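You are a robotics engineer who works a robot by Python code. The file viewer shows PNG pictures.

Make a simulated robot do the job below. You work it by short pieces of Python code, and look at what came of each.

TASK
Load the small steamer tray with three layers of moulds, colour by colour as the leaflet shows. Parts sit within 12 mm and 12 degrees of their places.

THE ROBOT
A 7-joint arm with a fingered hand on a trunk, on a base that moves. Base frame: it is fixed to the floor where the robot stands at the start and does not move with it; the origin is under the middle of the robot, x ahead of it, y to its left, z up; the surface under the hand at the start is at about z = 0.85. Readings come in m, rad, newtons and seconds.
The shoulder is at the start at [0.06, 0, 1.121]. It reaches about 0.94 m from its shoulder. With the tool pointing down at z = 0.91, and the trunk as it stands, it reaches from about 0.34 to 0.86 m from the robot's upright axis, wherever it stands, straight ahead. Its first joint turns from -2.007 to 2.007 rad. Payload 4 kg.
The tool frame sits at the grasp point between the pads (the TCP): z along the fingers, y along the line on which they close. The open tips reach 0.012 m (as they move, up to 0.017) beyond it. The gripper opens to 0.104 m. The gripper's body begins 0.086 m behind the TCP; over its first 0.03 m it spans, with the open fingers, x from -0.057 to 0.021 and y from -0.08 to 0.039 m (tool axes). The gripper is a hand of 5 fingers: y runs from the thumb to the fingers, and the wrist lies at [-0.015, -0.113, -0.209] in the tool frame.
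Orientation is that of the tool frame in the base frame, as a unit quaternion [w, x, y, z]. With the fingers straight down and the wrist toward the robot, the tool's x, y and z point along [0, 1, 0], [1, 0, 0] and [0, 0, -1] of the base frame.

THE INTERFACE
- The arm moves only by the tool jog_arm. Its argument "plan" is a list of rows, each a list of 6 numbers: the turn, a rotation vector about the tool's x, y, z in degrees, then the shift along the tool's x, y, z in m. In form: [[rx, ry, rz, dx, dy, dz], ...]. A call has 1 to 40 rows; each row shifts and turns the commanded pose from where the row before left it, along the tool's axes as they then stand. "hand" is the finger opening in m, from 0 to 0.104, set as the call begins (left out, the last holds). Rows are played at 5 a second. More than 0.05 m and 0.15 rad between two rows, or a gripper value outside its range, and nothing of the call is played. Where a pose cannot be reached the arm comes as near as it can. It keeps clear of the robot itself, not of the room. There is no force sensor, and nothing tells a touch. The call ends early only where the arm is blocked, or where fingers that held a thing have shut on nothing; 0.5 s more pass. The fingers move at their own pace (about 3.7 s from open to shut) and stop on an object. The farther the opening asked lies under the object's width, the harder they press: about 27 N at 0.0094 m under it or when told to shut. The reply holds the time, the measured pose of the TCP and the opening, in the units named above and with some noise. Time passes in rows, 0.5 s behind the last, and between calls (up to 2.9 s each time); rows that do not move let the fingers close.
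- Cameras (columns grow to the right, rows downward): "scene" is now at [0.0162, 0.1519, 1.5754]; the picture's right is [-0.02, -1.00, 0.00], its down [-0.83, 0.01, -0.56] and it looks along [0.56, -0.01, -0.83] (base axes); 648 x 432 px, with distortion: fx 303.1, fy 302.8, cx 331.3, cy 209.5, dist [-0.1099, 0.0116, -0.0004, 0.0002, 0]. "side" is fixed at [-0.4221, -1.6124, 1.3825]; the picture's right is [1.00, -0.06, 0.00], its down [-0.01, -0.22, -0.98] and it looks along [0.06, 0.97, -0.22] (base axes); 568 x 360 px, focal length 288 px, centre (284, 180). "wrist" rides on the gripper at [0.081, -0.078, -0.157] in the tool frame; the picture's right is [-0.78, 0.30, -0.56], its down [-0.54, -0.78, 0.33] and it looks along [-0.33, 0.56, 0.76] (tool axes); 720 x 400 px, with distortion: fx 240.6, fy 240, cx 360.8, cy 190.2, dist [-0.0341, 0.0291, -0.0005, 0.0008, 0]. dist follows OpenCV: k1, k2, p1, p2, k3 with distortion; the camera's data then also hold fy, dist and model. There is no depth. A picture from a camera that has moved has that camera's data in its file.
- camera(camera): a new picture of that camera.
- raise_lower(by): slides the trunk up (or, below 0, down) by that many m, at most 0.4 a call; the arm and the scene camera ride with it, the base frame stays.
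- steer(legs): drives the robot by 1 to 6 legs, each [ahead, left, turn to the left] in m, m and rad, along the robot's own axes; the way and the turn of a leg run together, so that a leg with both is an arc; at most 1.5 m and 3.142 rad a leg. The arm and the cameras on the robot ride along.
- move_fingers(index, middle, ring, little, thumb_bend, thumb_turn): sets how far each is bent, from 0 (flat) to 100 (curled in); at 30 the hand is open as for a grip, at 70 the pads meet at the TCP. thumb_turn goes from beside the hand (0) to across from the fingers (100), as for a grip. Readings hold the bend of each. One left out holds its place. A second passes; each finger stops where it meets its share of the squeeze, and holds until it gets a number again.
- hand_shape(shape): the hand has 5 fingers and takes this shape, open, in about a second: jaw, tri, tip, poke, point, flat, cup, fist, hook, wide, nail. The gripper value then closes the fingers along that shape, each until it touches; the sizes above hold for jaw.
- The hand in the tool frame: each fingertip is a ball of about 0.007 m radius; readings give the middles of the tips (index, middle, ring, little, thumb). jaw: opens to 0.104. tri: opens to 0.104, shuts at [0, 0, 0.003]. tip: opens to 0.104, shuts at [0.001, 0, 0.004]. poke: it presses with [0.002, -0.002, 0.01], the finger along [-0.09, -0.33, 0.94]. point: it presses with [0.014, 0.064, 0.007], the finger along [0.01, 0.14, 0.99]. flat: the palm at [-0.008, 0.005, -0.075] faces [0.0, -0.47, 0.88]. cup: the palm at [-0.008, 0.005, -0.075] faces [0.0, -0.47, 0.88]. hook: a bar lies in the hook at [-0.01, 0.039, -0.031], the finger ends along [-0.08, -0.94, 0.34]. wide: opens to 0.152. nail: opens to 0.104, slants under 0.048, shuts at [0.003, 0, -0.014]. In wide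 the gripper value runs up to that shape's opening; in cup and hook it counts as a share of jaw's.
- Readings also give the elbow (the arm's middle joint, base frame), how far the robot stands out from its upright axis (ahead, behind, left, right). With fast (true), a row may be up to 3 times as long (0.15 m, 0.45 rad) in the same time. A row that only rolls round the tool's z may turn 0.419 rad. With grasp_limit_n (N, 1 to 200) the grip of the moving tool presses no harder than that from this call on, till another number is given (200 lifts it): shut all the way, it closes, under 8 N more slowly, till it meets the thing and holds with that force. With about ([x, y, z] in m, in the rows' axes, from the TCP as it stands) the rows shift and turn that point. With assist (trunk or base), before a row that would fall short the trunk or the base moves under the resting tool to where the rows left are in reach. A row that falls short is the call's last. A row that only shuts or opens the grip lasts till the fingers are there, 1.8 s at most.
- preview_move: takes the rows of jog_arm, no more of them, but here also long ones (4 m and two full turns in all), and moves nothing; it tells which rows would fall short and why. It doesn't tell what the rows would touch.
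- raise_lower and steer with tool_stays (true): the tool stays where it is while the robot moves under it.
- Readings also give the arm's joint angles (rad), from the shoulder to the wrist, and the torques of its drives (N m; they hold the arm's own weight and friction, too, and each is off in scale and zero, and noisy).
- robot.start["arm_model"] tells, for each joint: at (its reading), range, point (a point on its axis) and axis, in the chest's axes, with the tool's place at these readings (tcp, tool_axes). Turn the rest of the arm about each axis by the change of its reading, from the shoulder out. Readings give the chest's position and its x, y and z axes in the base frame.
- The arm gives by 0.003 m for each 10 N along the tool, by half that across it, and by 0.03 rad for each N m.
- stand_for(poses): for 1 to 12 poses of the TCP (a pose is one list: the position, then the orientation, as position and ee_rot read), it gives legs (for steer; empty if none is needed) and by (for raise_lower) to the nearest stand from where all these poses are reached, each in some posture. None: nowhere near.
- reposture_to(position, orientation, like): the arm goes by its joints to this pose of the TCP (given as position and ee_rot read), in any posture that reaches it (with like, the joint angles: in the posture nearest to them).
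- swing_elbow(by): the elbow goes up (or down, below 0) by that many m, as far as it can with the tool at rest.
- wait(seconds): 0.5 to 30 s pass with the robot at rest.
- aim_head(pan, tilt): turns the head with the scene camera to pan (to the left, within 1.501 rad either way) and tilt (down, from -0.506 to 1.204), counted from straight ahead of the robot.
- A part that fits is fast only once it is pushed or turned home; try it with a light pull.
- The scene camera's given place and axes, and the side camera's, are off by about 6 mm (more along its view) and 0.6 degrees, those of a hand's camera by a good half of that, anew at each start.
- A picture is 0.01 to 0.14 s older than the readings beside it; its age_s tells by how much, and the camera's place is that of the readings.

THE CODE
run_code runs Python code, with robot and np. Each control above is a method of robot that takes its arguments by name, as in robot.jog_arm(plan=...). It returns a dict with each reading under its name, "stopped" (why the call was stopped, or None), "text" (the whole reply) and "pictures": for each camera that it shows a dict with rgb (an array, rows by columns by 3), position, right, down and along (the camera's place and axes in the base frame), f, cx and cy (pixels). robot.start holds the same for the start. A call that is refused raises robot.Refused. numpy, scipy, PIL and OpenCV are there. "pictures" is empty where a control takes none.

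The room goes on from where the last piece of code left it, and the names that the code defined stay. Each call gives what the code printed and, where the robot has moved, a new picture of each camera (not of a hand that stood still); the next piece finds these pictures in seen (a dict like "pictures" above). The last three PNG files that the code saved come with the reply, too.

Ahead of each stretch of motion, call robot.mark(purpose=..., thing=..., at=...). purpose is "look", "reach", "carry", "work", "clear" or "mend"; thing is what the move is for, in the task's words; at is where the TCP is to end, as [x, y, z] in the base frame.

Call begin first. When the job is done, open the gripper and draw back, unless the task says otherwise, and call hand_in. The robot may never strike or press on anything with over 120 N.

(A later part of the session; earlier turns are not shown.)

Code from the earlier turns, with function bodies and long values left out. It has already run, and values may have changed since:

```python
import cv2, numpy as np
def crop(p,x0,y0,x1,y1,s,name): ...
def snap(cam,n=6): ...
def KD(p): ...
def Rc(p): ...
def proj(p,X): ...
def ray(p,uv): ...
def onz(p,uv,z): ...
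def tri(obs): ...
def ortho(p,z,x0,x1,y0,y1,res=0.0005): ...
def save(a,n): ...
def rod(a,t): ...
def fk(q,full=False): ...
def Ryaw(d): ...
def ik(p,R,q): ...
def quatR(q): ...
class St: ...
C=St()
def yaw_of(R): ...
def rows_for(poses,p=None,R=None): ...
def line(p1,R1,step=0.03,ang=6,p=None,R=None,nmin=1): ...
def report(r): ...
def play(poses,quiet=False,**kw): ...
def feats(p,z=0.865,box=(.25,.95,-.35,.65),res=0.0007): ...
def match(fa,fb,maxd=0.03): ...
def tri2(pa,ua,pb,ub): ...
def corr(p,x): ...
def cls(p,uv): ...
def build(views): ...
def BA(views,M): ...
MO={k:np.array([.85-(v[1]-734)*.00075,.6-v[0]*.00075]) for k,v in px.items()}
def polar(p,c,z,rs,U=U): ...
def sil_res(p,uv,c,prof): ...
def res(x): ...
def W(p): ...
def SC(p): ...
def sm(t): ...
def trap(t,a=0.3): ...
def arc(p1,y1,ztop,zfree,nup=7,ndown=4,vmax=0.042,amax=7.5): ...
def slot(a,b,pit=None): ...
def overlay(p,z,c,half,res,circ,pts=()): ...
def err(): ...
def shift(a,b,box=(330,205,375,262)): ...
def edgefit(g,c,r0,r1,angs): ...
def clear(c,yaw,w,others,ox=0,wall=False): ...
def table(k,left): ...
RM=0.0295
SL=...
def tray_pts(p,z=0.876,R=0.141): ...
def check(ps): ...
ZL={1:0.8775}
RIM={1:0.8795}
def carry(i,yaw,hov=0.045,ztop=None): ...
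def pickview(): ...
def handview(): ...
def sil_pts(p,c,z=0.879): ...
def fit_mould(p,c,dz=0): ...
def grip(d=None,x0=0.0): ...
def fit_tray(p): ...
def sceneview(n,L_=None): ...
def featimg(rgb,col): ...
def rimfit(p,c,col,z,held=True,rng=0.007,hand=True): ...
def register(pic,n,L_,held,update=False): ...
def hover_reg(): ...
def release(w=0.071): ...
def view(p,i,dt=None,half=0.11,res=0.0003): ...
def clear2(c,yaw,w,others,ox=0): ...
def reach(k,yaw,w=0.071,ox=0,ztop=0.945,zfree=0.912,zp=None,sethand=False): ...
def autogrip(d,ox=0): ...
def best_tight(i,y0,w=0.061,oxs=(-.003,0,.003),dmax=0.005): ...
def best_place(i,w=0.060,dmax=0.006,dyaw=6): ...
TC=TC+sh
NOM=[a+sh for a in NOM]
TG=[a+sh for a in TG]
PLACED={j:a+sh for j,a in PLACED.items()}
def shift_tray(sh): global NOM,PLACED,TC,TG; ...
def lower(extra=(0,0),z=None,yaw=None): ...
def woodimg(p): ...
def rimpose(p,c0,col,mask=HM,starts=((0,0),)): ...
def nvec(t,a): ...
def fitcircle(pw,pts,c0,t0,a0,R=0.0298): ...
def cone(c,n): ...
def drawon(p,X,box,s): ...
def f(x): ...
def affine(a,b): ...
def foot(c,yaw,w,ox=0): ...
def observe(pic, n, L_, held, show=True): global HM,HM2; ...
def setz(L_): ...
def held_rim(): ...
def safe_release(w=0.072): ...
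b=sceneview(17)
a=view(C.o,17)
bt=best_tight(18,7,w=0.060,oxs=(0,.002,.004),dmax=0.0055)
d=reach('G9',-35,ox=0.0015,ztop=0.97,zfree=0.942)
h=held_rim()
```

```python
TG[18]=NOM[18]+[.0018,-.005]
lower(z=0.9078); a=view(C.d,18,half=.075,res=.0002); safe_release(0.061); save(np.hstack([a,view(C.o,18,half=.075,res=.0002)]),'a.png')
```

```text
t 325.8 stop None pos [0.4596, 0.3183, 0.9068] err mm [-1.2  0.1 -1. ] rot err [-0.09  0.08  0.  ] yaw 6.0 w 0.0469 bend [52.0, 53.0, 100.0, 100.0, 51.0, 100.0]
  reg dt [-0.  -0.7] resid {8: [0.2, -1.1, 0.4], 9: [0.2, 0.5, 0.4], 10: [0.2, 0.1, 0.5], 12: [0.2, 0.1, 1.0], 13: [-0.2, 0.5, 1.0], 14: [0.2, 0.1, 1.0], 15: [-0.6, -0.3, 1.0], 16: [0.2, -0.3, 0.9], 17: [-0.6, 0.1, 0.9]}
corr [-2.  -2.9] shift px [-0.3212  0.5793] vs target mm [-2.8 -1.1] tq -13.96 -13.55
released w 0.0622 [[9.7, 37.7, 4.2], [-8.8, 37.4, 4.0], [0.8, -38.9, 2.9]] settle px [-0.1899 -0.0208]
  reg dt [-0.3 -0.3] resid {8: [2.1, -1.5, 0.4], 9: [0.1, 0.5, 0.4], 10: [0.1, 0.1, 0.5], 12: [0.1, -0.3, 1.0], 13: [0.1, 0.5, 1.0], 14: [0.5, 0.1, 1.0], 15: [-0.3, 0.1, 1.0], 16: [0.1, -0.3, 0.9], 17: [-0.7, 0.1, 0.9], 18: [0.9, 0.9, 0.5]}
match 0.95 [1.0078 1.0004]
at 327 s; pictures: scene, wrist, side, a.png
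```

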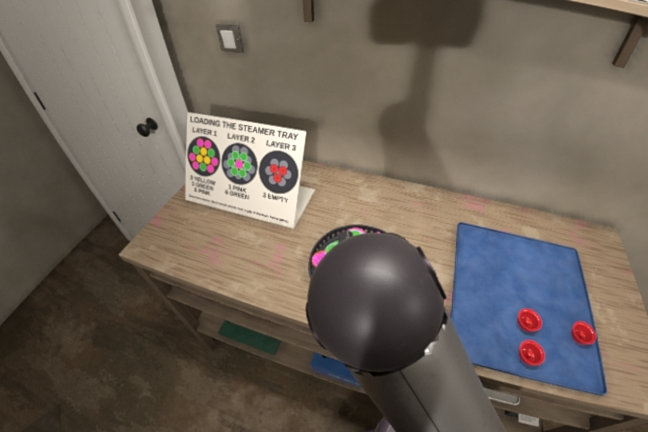

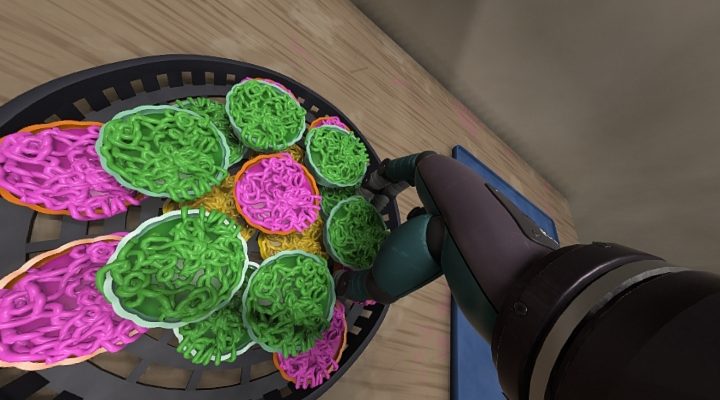

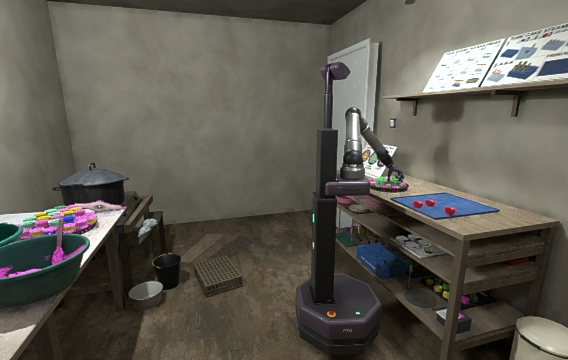

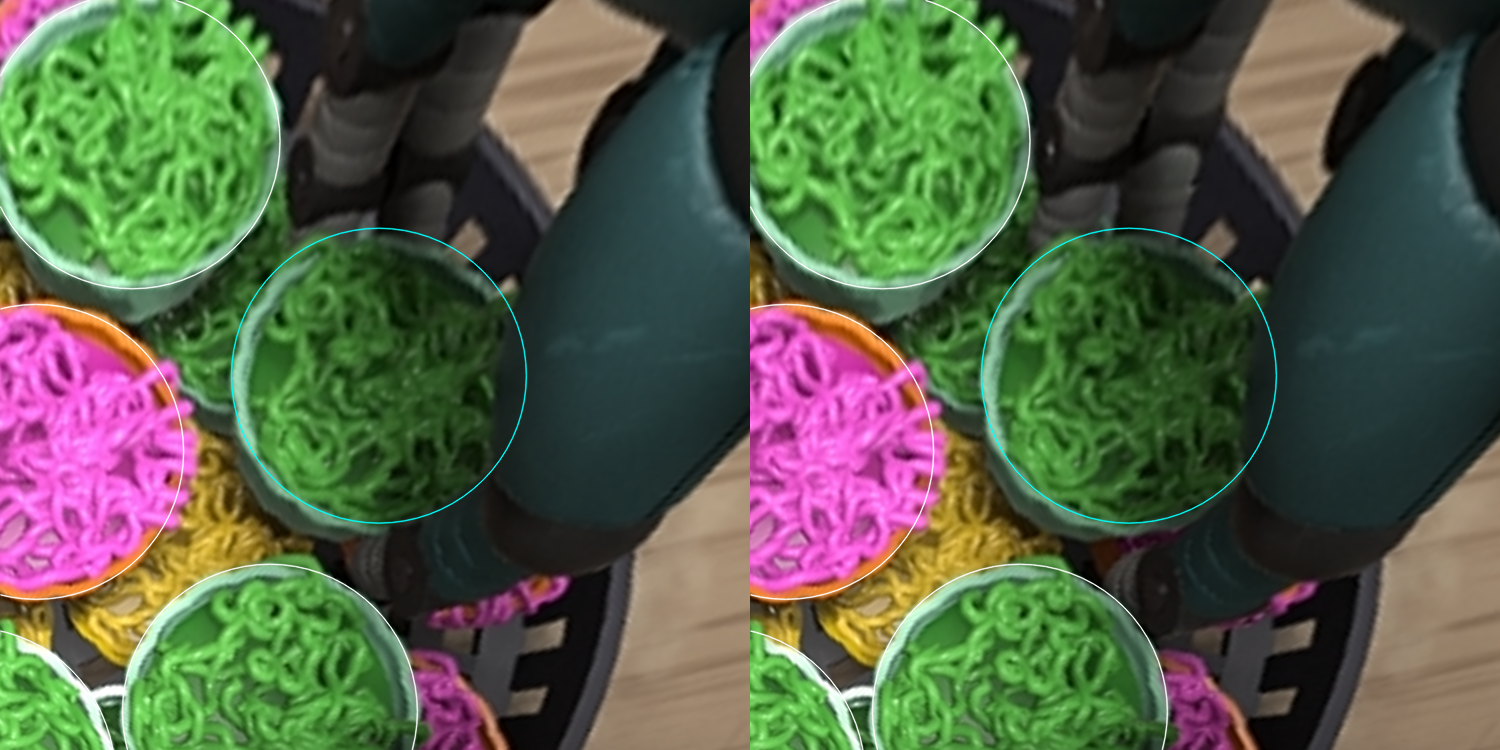

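```python
SL[20],SL[21]=SL[21],SL[20]; NOM[20],NOM[21]=NOM[21],NOM[20]
RIM[3]=RIM[2]+0.030; ZL[3]=0.9383
TG[19]=NOM[19]+[-.001,0]; TG[20]=NOM[20]+[.001,.0015]; TG[21]=NOM[21]+[.0012,-.001]
d=reach('R3',-5,w=0.072,ox=-0.001,ztop=0.97,zfree=0.942,sethand=True) if False else None
print([(y,round(1e3*clear(MO['R3'],y,.072,[MO['R2']]),1)) for y in range(-50,70,10)])
d=reach('R3',-32,w=0.072,ox=-0.001,ztop=0.97,zfree=0.942,sethand=True)
dt,o=register(C.after,19,2,False,True)
if 18 in o: PLACED[18]=o[18][0]-dt
save(np.hstack([overlay(W(C.after),RIM[2],TC+dt,.11,.0003,[(NOM[j]+dt,RM,(255,255,255)) for j in range(12,19)]),pickview()]),'a.png'); save(sceneview(19),'b.png')
```

```text
[(-50, np.float64(32.1)), (-40, np.float64(23.7)), (-30, np.float64(15.6)), (-20, np.float64(8.4)), (-10, np.float64(2.7)), (0, np.float64(-0.4)), (10, np.float64(-0.4)), (20, np.float64(-1.1)), (30, np.float64(-1.2)), (40, np.float64(2.0)), (50, np.float64(7.8)), (60, np.float64(15.1))]
R3 clearance 16.2
after lift
  reg dt [-0.8  0.5] resid {8: [1.0, -1.9, 0.6], 9: [0.6, 0.1, 0.6], 10: [1.0, 2.9, 0.6], 12: [0.2, -0.3, 1.0], 13: [0.2, 0.1, 1.0], 14: [-0.2, 0.1, 1.0], 15: [-0.2, 0.1, 1.0], 16: [-0.2, 0.1, 1.0], 17: [-0.2, 0.1, 1.0], 18: [0.6, 0.5, 0.9]}
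t 333.0 stop None pos [0.4307, -0.0768, 0.8764] err mm [-0.5  0.3 -1.6] rot err [-0.04 -0.16  0.41] yaw -31.6 w 0.0728 bend [42.0, 42.0, 95.0, 96.0, 42.0, 99.0]
mould in tool frame mm [-1.2  0.1] 53
by rim [-2.3 -0.7]
joints [-0.492, 0.642, -0.661, 2.354, -0.106, -0.311, 0.709] elbow [0.2465, 0.099, 1.4018]
  reg dt [-0.8  0.5] resid {8: [1.0, -1.9, 0.6], 9: [0.6, 0.1, 0.6], 10: [1.0, 2.9, 0.6], 12: [0.2, -0.3, 1.0], 13: [0.2, 0.1, 1.0], 14: [-0.2, 0.1, 1.0], 15: [-0.2, 0.1, 1.0], 16: [-0.2, 0.1, 1.0], 17: [-0.2, 0.1, 1.0], 18: [0.6, 0.5, 0.9]}
at 333 s; pictures: scene, wrist, side, a.png, b.png
```

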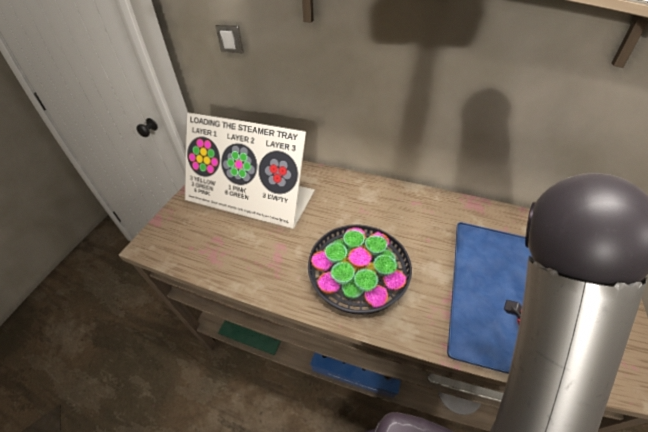

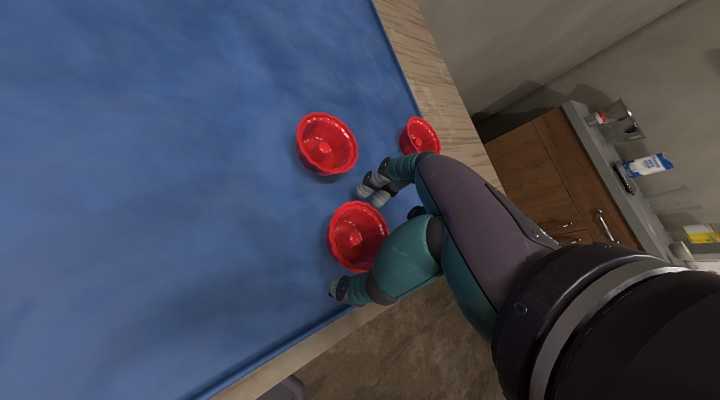

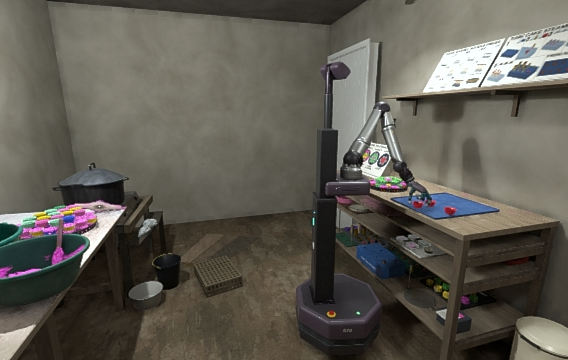

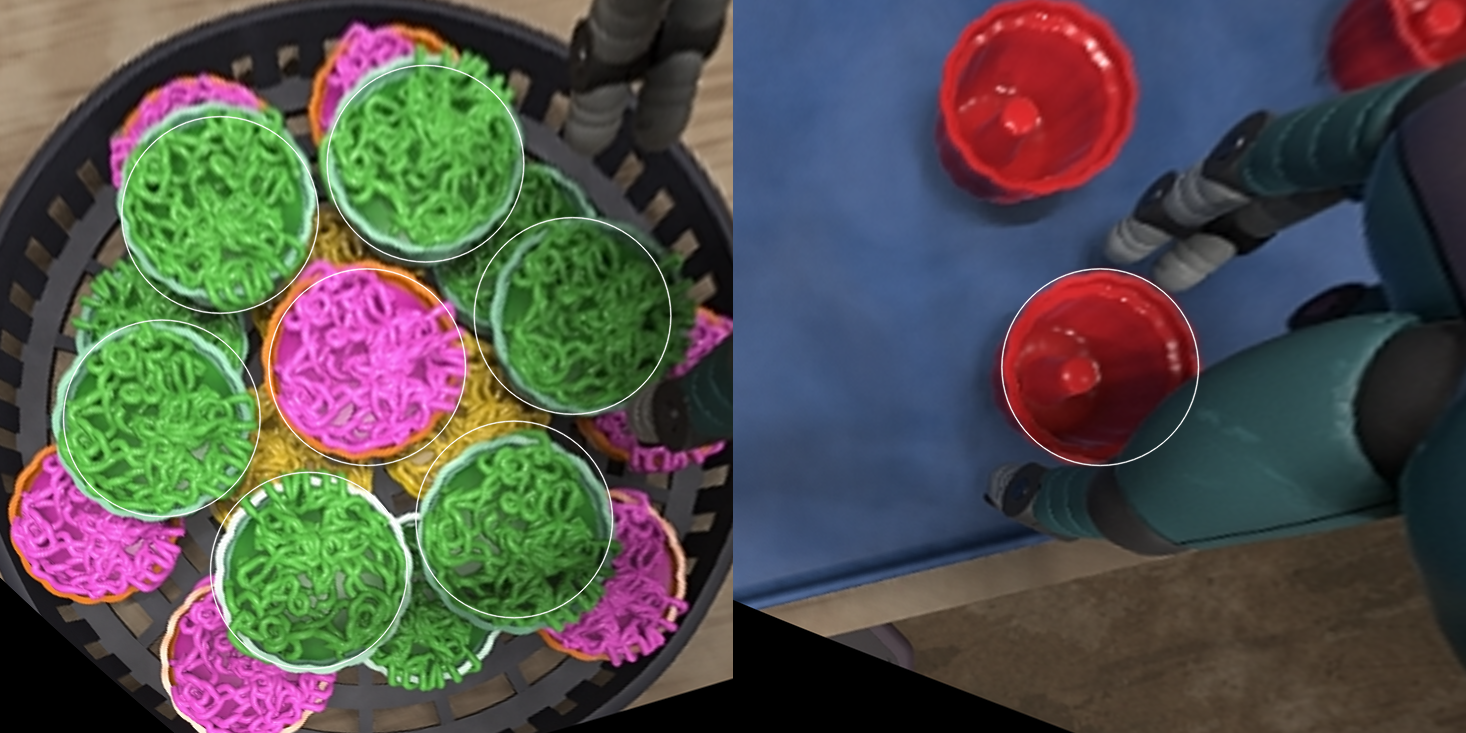

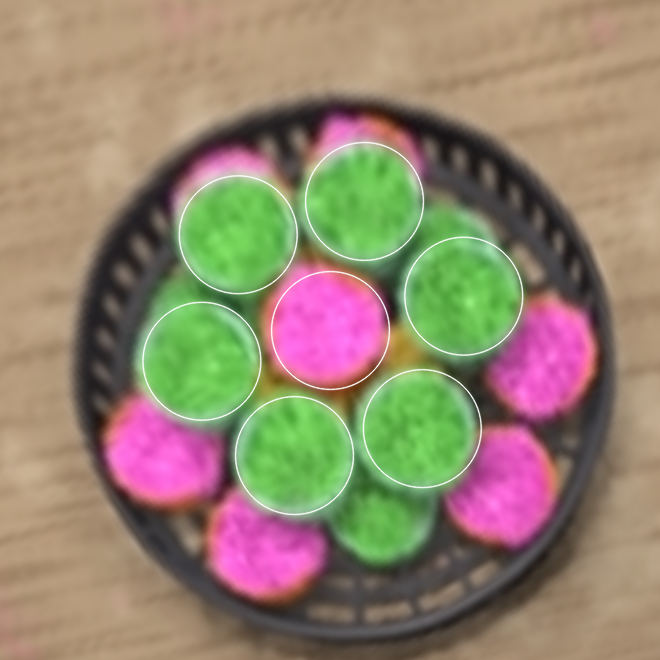

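```python
REF=W(C.pre); REFt=np.array(C.r['position'])
def redpos(pic):
    q=dict(REF); q['rgb']=pic['rgb']; m,v=rimfit(q,REFt[:2],'R',REFt[2]+.003,False,rng=.006); return proj(REF,np.r_[m,REFt[2]+.003])
def shift(a,b): return redpos(b)-redpos(a)
def featimg(rgb,col):
    f=rgb.astype(np.float32); R_,G_,B_=f[...,0],f[...,1],f[...,2]
    if col=='G': return B_*np.clip((G_-R_+6)/15,0,1)*np.clip((G_-B_+12)/12,0,1)
    if col=='P': return np.clip(R_-B_,0,255)*np.clip((0.78-G_/(R_+1))/.12,0,1)*np.clip((G_-B_)/15,0,1)
    if col=='Y': return np.clip(np.minimum(R_,G_)-B_,0,100)
    return np.clip(R_-np.maximum(G_,B_),0,255)*np.clip((30-abs(G_-B_))/15,0,1)
grip(x0=-.001); carry(19,20,ztop=0.998); hover_reg(); h=held_rim()
save(np.hstack([overlay(W(C.h),RIM[2],TC,.11,.0003,[(PLACED[j]+C.dt,RM,(255,255,255)) for j in range(12,19)]),handview()]),'a.png')
```

```text
grip w 0.0451 tips [[9.2, 28.1, 4.2], [-9.3, 28.1, 4.1], [-0.1, -33.1, 3.1]] in hand [-1.8  0.5] 47 moved px [ 0.3217 -0.517 ]
t 339.7 stop None pos [0.407, 0.3795, 0.9818] err mm [-2.6 -0.3 -1.5] rot err [-0.07 -0.09 -0.3 ] yaw 19.7 w 0.0451 bend [54.0, 54.0, 100.0, 100.0, 52.0, 100.0]
joints [-1.499, 0.572, -0.726, 1.876, 0.035, 0.264, 0.588] elbow [0.0718, 0.1891, 1.4153]
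slip px [-0.4736 -0.4575]
tray seen off mm [1.  0.1] 143 0.0005
  reg dt [-0.3  0.2] resid {8: [-0.3, 0.4, 0.7], 9: [0.1, 0.4, 0.7], 10: [0.1, 1.2, 0.5], 13: [0.1, -0.4, 1.0], 14: [0.1, -0.4, 1.0], 15: [0.1, 0.0, 1.0], 17: [-0.3, 0.0, 0.5]}
held by rim [-2.5  2.4] by outline [-1.8  0.5]
at 340 s; pictures: scene, wrist, side, a.png
```

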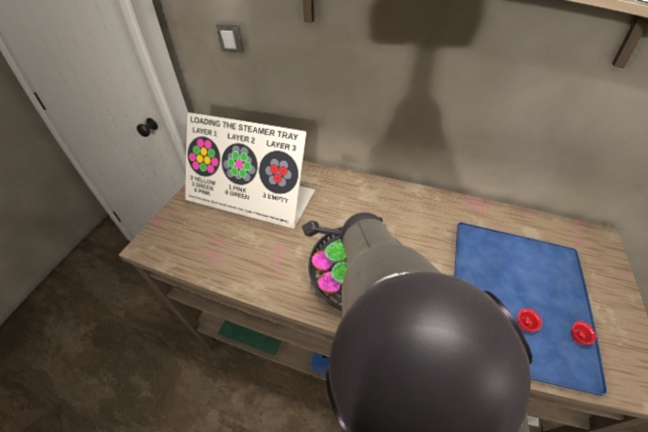

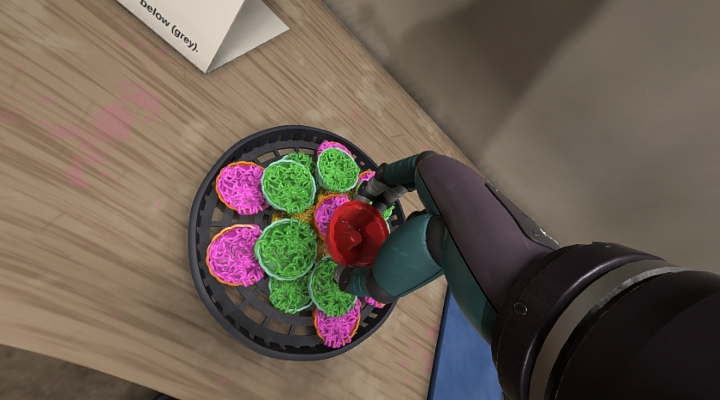

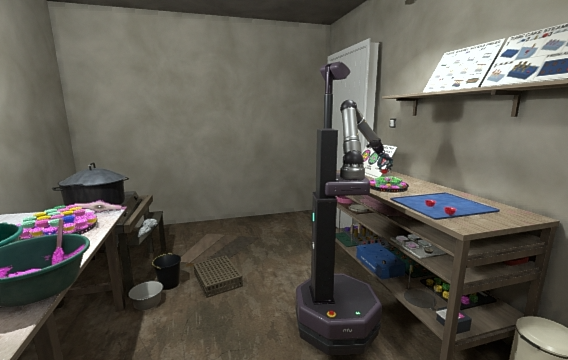

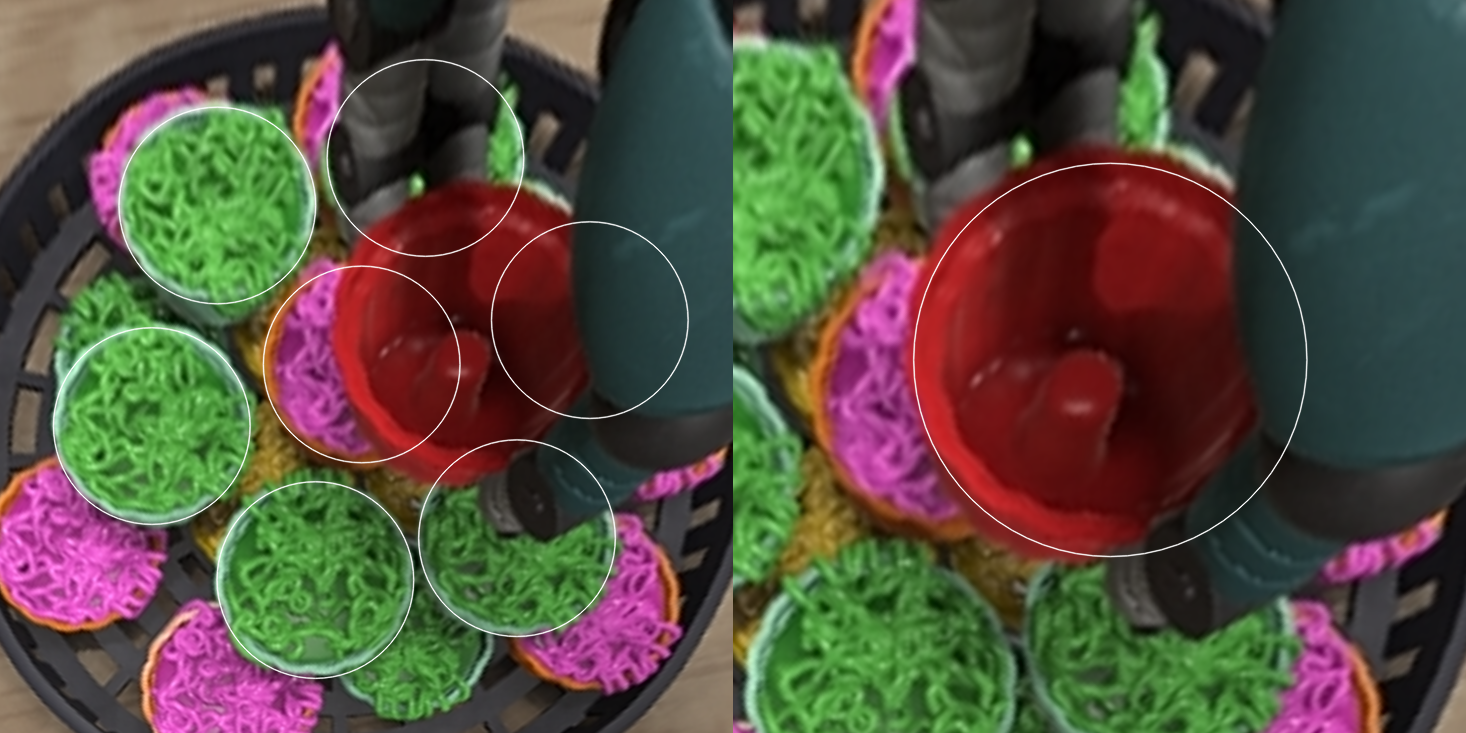

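```python
def safe_release(w=0.072):
    assert np.linalg.norm(PLACED[C.i]-TG[C.i])<0.0045 and C.r['gripper_width']>0.043
    release(w); assert np.linalg.norm(shift(C.d,C.o))<3
C.inh=np.array([-.0014,.0009]); lower(z=0.9361); a=view(C.d,19,half=.075,res=.0002); save(a,'a.png'); safe_release(); save(np.hstack([a,view(C.o,19,half=.075,res=.0002)]),'a.png')
```

```text
t 341.4 stop None pos [0.4096, 0.3799, 0.936] err mm [-0.8  0.4 -0.1] rot err [-0.07 -0.09 -0.3 ] yaw 19.7 w 0.0427 bend [54.0, 55.0, 100.0, 100.0, 51.0, 100.0]
  reg dt [-0.1 -0.1] resid {8: [-0.5, 0.3, 0.7], 9: [-0.1, 0.3, 0.7], 10: [-0.1, 1.1, 0.6], 13: [-0.1, -0.1, 1.0], 14: [-0.1, -0.5, 0.8], 15: [0.3, -0.1, 0.7]}
corr [ 0.8 -0.2] shift px [-0.0758 -0.4865] vs target mm [0.7 0.5] tq -12.89 -12.23
Traceback (most recent call last):
  File "code67", line 5, in <module>
    C.inh=np.array([-.0014,.0009]); lower(z=0.9361); a=view(C.d,19,half=.075,res=.0002); save(a,'a.png'); safe_release(); save(np.hstack([a,view(C.o,19,half=.075,res=.0002)]),'a.png')
                                                                                                          ~~~~~~~~~~~~^^
  File "code67", line 3, in safe_release
    assert np.linalg.norm(PLACED[C.i]-TG[C.i])<0.0045 and C.r['gripper_width']>0.043
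           ^^^^^^^^^^^^^^^^^^^^^^^^^^^^^^^^^^^^^^^^^^^^^^^^^^^^^^^^^^^^^^^^^^^^^^^^^
AssertionError
at 341 s; pictures: scene, wrist, side, a.png
```

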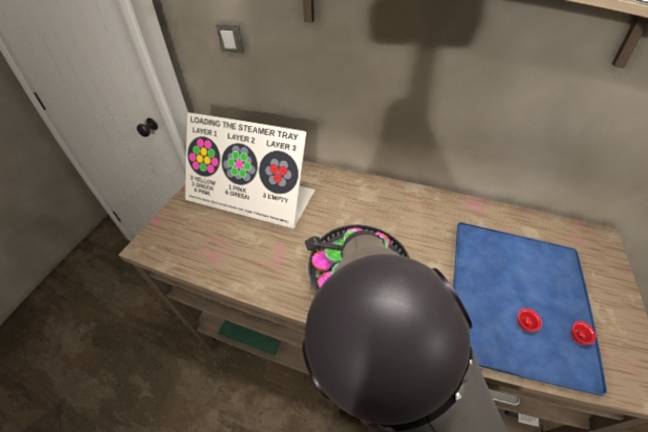

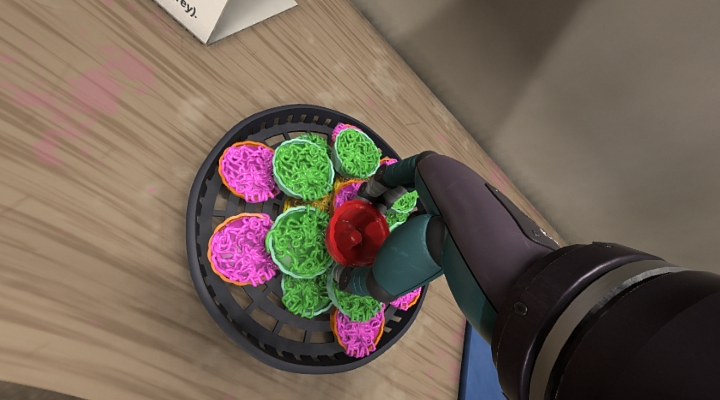

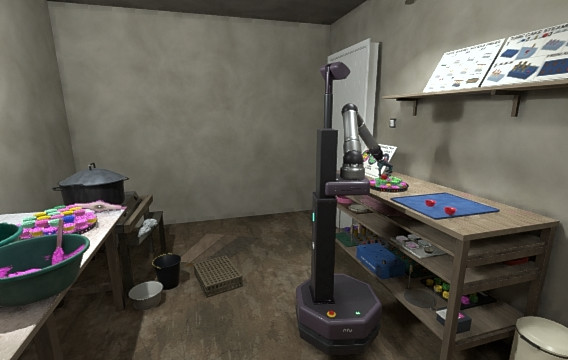

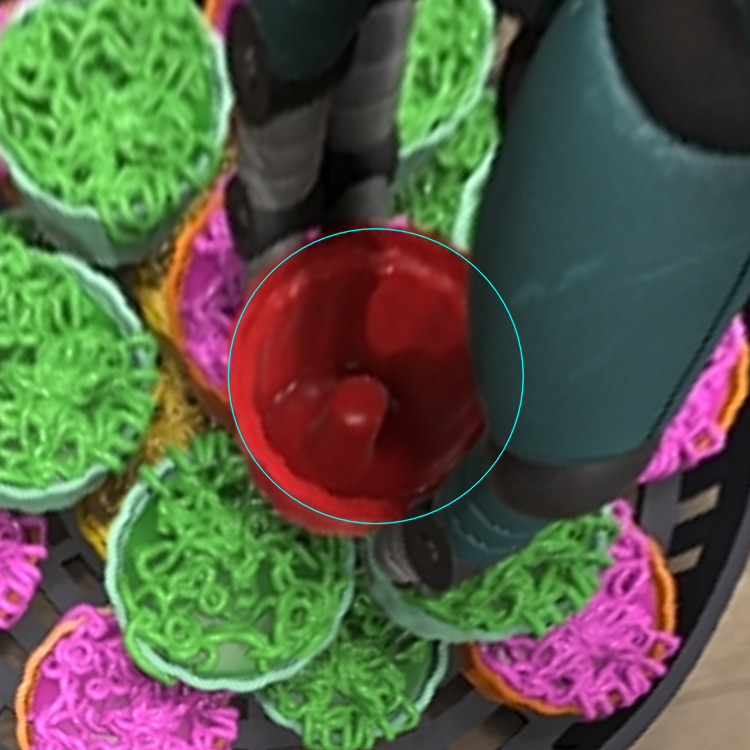

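```python
release(0.072); save(np.hstack([a,view(C.o,19,half=.075,res=.0002)]),'a.png')
```

```text
released w 0.0726 [[9.3, 42.8, 3.8], [-9.8, 43.0, 3.6], [-0.6, -44.9, 3.1]] settle px [-0.1513 -0.9713]
  reg dt [-0.9  1.2] resid {8: [-0.5, 0.6, 0.7], 9: [-0.1, 0.2, 0.7], 10: [-0.1, 0.6, 0.6], 13: [-0.1, -0.2, 1.0], 14: [0.3, -0.2, 0.7], 15: [0.3, -0.2, 0.7], 19: [-0.5, -0.2, 0.4]}
at 343 s; pictures: scene, wrist, side, a.png
```

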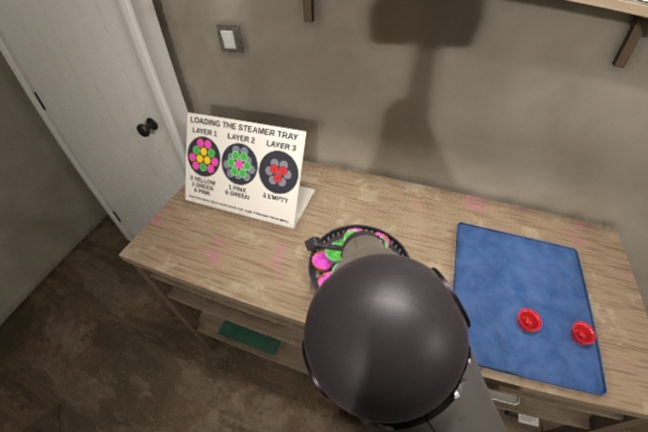

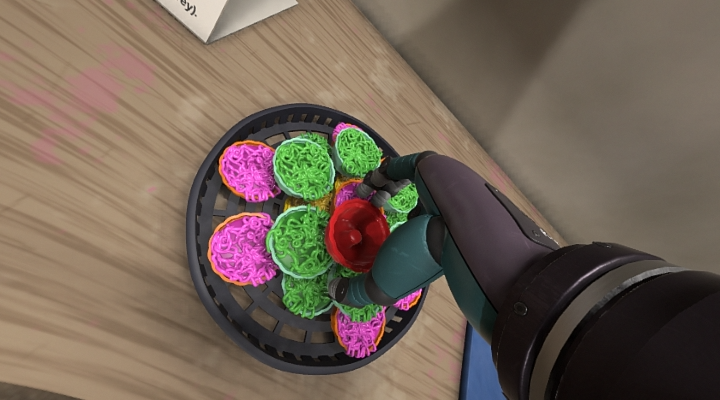

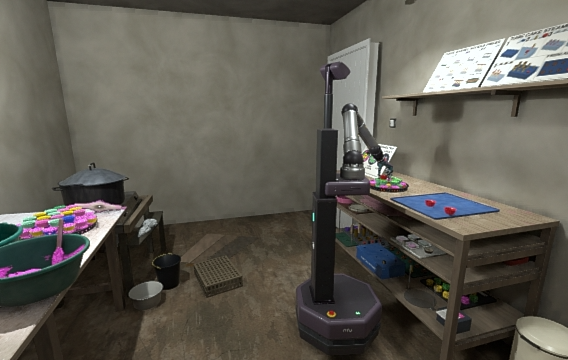

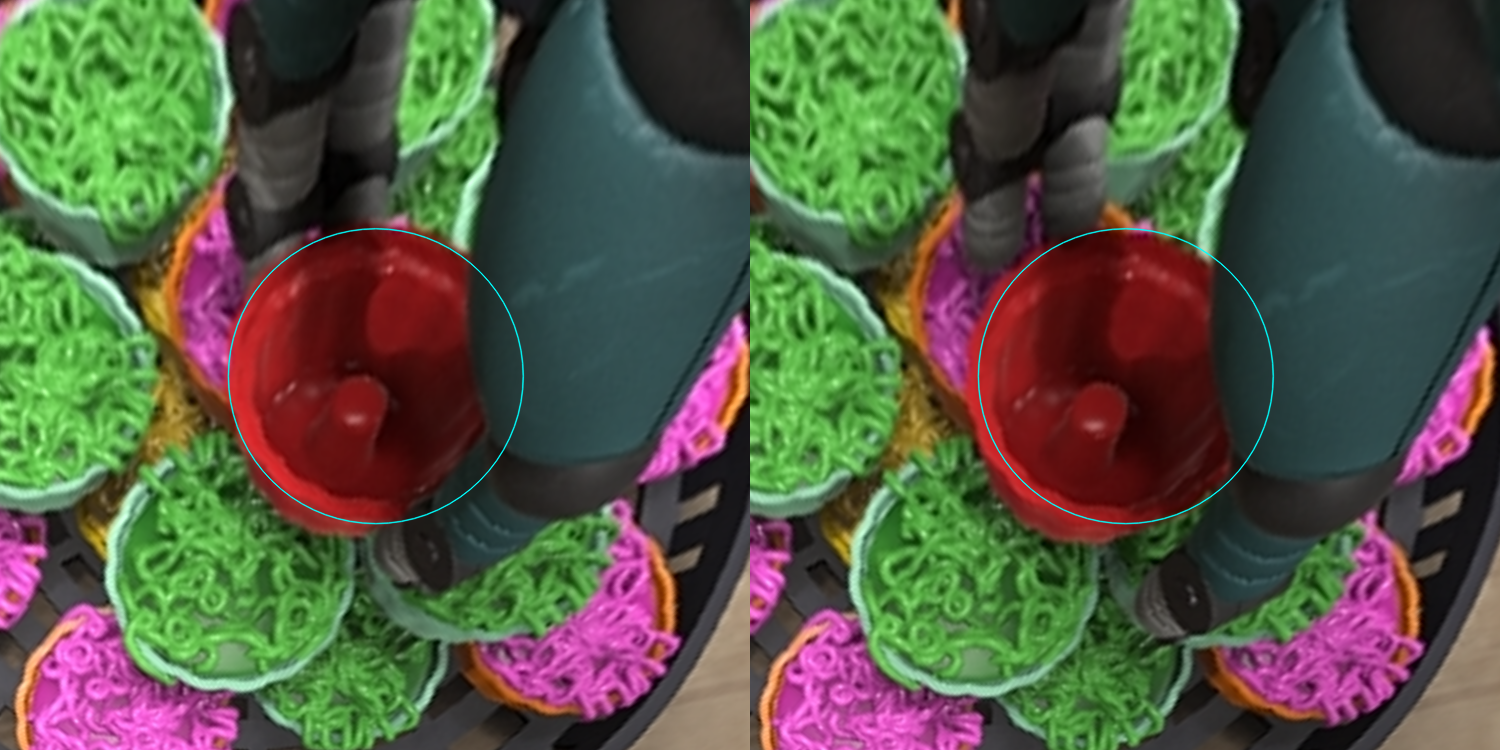

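```python
d=reach('R2',-30,ox=-0.001,ztop=0.995,zfree=0.972); autogrip(d,-.001); zg=C.r['position'][2]; b=sceneview(20); carry(20,-8,ztop=0.998); hover_reg(); h=held_rim()
print(zg,clear2(TG[20],-8,0.072,[PLACED[19]],C.inh[0]))
save(np.hstack([view(C.h,20,dt=C.dt),handview()]),'a.png'); save(b,'b.png')
```

```text
R2 clearance 67.7
t 348.4 stop None pos [0.5122, -0.0585, 0.877] err mm [-2.  -0.2 -1. ] rot err [-0.02  0.26  0.26] yaw -29.7 w 0.0726 bend [42.0, 43.0, 95.0, 96.0, 42.0, 99.0]
mould in tool frame mm [-1.1  0.1] 58
by rim [-2.  -0.6]
joints [-0.421, 0.7, -0.538, 2.098, 0.127, -0.134, 0.476] elbow [0.2639, 0.0947, 1.3894]
grip w 0.0461 tips [[9.5, 27.7, 4.1], [-10.0, 27.8, 3.9], [0.2, -33.0, 3.3]] in hand [-2.2  0.4] 48 moved px [ 1.1088 -0.5765]
t 355.2 stop None pos [0.4572, 0.427, 0.983] err mm [-1.1  0.9 -0.3] rot err [ 0.09  0.08 -0.35] yaw -8.4 w 0.0449 bend [54.0, 54.0, 100.0, 100.0, 52.0, 100.0]
joints [-1.564, 0.906, -0.93, 1.485, 0.173, 0.689, 1.016] elbow [0.0617, 0.2737, 1.3354]
slip px [-0.4706 -0.4554]
tray seen off mm [0.7 0.4] 104 0.0006
  reg dt [-1.4 -0. ] resid {6: [2.0, 0.2, 0.5], 8: [0.4, 1.4, 0.7], 9: [-0.0, -0.6, 0.7], 13: [-0.0, -0.2, 1.0], 14: [-0.8, -0.2, 0.5], 15: [-0.0, 0.2, 0.7], 17: [-0.0, 1.0, 0.4], 19: [0.4, 0.2, 0.5]}
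held by rim [-2.6  0.4] by outline [-2.2  0.4]
0.877 (np.float64(0.012677084282543674), np.float64(0.05611041720449104))
at 355 s; pictures: scene, wrist, side, a.png, b.png
```

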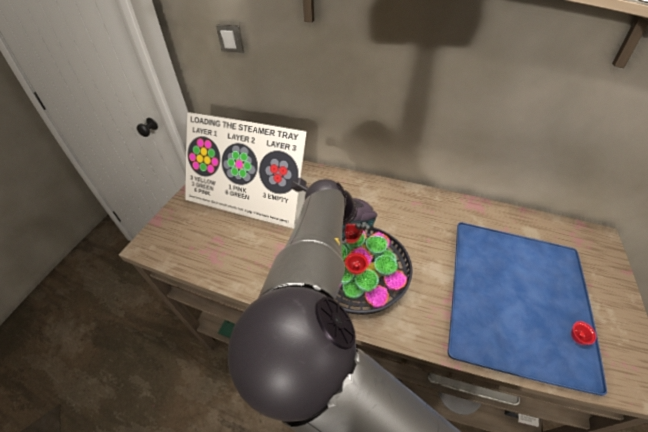

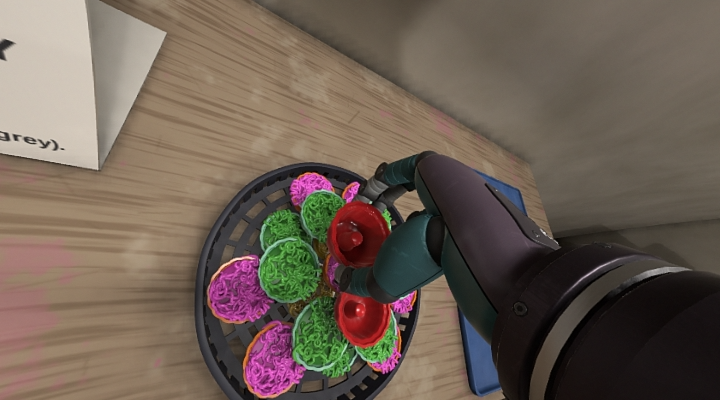

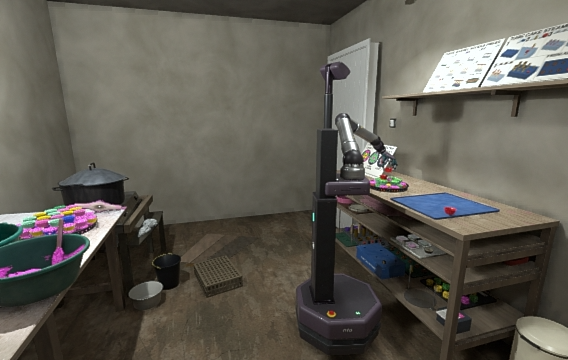

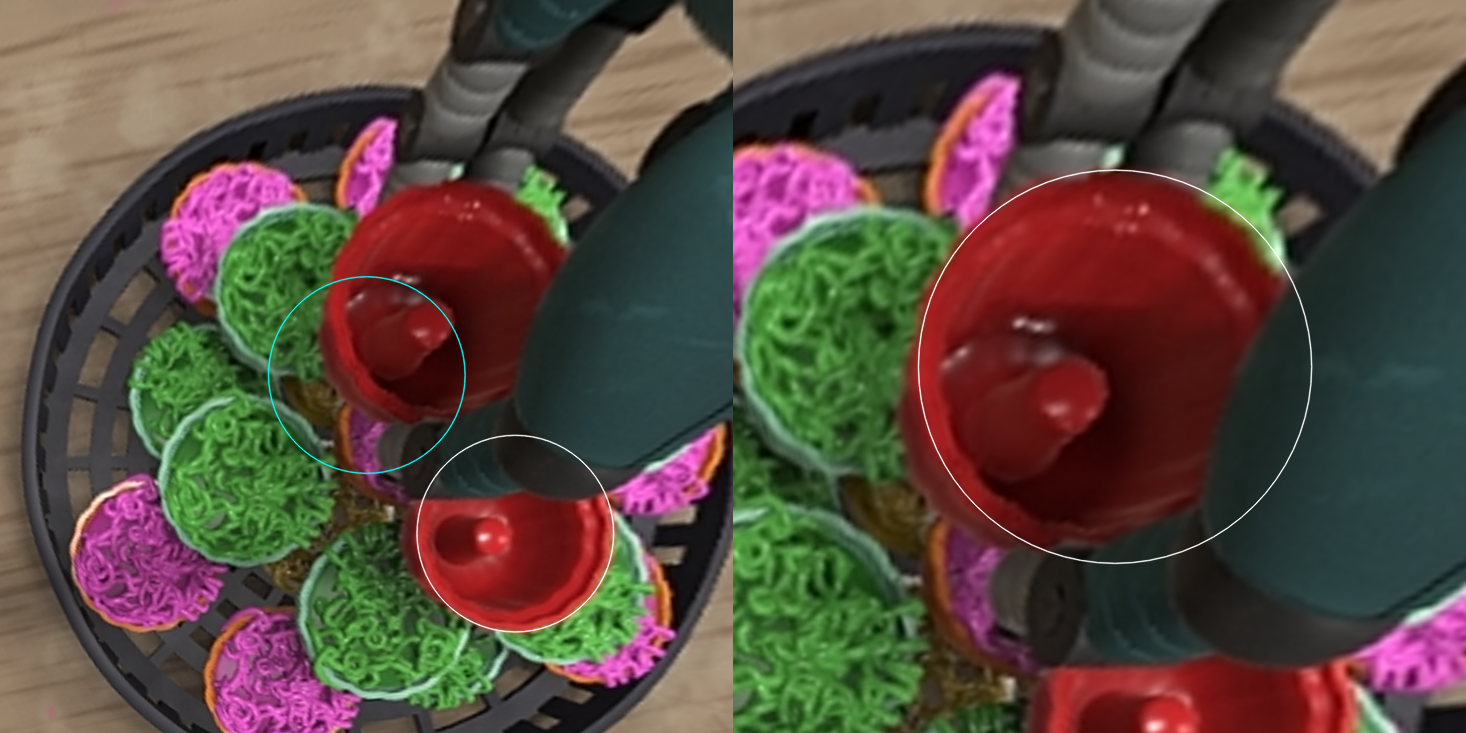

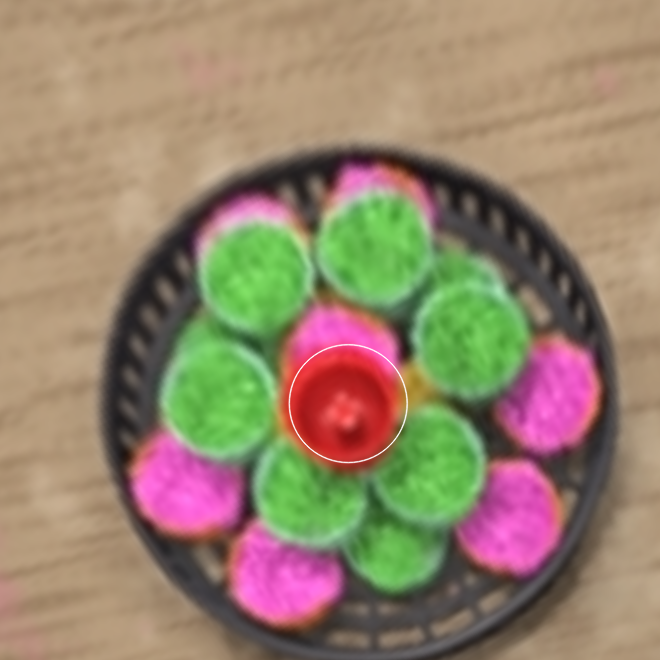

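```python
def safe_release(w=0.072):
    assert np.linalg.norm(PLACED[C.i]-TG[C.i])<0.0045 and C.r['gripper_width']>0.041
    release(w); assert np.linalg.norm(shift(C.d,C.o))<3
C.inh=np.array([-.0026,.0008]); lower(z=0.9374); safe_release(); a=view(C.o,20); save(a,'a.png')
d=reach('R1',-15,ox=-0.0005,ztop=0.995,zfree=0.972); autogrip(d,-.0005); zg=C.r['position'][2]; b=sceneview(21); carry(21,41,ztop=0.998); hover_reg(); h=held_rim()
print(zg,clear2(TG[21],41,0.072,[PLACED[19],PLACED[20]],C.inh[0]),[np.linalg.norm(TG[21]-PLACED[j]) for j in (19,20)])
save(np.hstack([view(C.h,21,dt=C.dt),handview()]),'a.png'); save(np.hstack([a[:660],b]),'b.png')
```

```text
t 356.8 stop None pos [0.4544, 0.4275, 0.9372] err mm [-1.9  1.6 -0.2] rot err [ 0.09  0.08 -0.35] yaw -8.4 w 0.0451 bend [54.0, 54.0, 100.0, 100.0, 52.0, 100.0]
  reg dt [-1.8 -1.3] resid {6: [2.0, 1.1, 0.5], 8: [0.0, 1.1, 0.5], 9: [0.0, -0.5, 0.7], 13: [0.0, -0.1, 0.6], 14: [0.0, 0.3, 0.4], 15: [0.0, -0.1, 0.6], 19: [-0.8, 0.3, 0.5]}
corr [-2.  -0.2] shift px [-0.4712 -0.456 ] vs target mm [-1.3  2. ] tq -15.68 -16.06
released w 0.0725 [[8.6, 43.3, 3.6], [-9.1, 43.5, 4.5], [-0.3, -44.1, 3.1]] settle px [ 1.1816 -0.0859]
  reg dt [-1.1 -1. ] resid {6: [1.3, 1.2, 0.5], 8: [0.5, 1.2, 0.4], 9: [0.1, -0.8, 0.7], 13: [0.1, -0.0, 0.6], 14: [-0.3, -0.0, 0.4], 15: [0.1, -0.0, 0.6], 19: [-0.7, 0.4, 0.6], 20: [0.5, -2.4, 0.5]}
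R1 clearance 50.0
t 365.9 stop None pos [0.5462, -0.1949, 0.8769] err mm [-0.2  0.8 -1.1] rot err [-0.23  0.11  0.21] yaw -14.8 w 0.0725 bend [42.0, 42.0, 95.0, 96.0, 42.0, 99.0]
mould in tool frame mm [-0.8 -0.7] 49
by rim [-1.7 -1.4]
joints [0.653, 0.735, 0.25, 1.876, 0.155, -0.086, -0.422] elbow [0.2468, -0.1397, 1.3805]
grip w 0.0448 tips [[9.4, 28.1, 4.0], [-9.5, 27.8, 4.0], [0.0, -31.9, 3.2]] in hand [-1.5  1. ] 41 moved px [ 0.9647 -1.5408]
t 373.8 stop None pos [0.4713, 0.3607, 0.9831] err mm [-0.9  0.5 -0.2] rot err [-0.1   0.05  0.07] yaw 41.1 w 0.0442 bend [54.0, 54.0, 100.0, 100.0, 52.0, 100.0]
joints [-0.63, 0.515, 0.07, 1.789, -0.058, 0.192, 0.014] elbow [0.197, 0.1005, 1.4266]
slip px [-0.7933  0.0542]
tray seen off mm [ 1.  -0.6] 120 0.0005
  reg dt [-0.4  0.4] resid {8: [0.6, -1.0, 0.6], 9: [-0.2, -0.2, 0.6], 10: [0.6, 1.4, 0.6], 11: [0.6, -0.2, 0.6], 13: [0.2, -0.2, 0.7], 14: [-0.2, -0.2, 0.4], 15: [0.2, -0.2, 0.6], 17: [-0.6, -1.0, 0.7], 18: [-0.2, -1.0, 0.6], 19: [-0.6, 0.6, 1.0], 20: [0.6, 0.6, 1.0]}
held by rim [-2.   1.6] by outline [-1.5  1. ]
0.8768 (np.float64(0.016580119376573173), np.float64(0.05844427635822382)) [np.float64(0.06641621599866514), np.float64(0.06726648196992642)]
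at 374 s; pictures: scene, wrist, side, a.png, b.png
```

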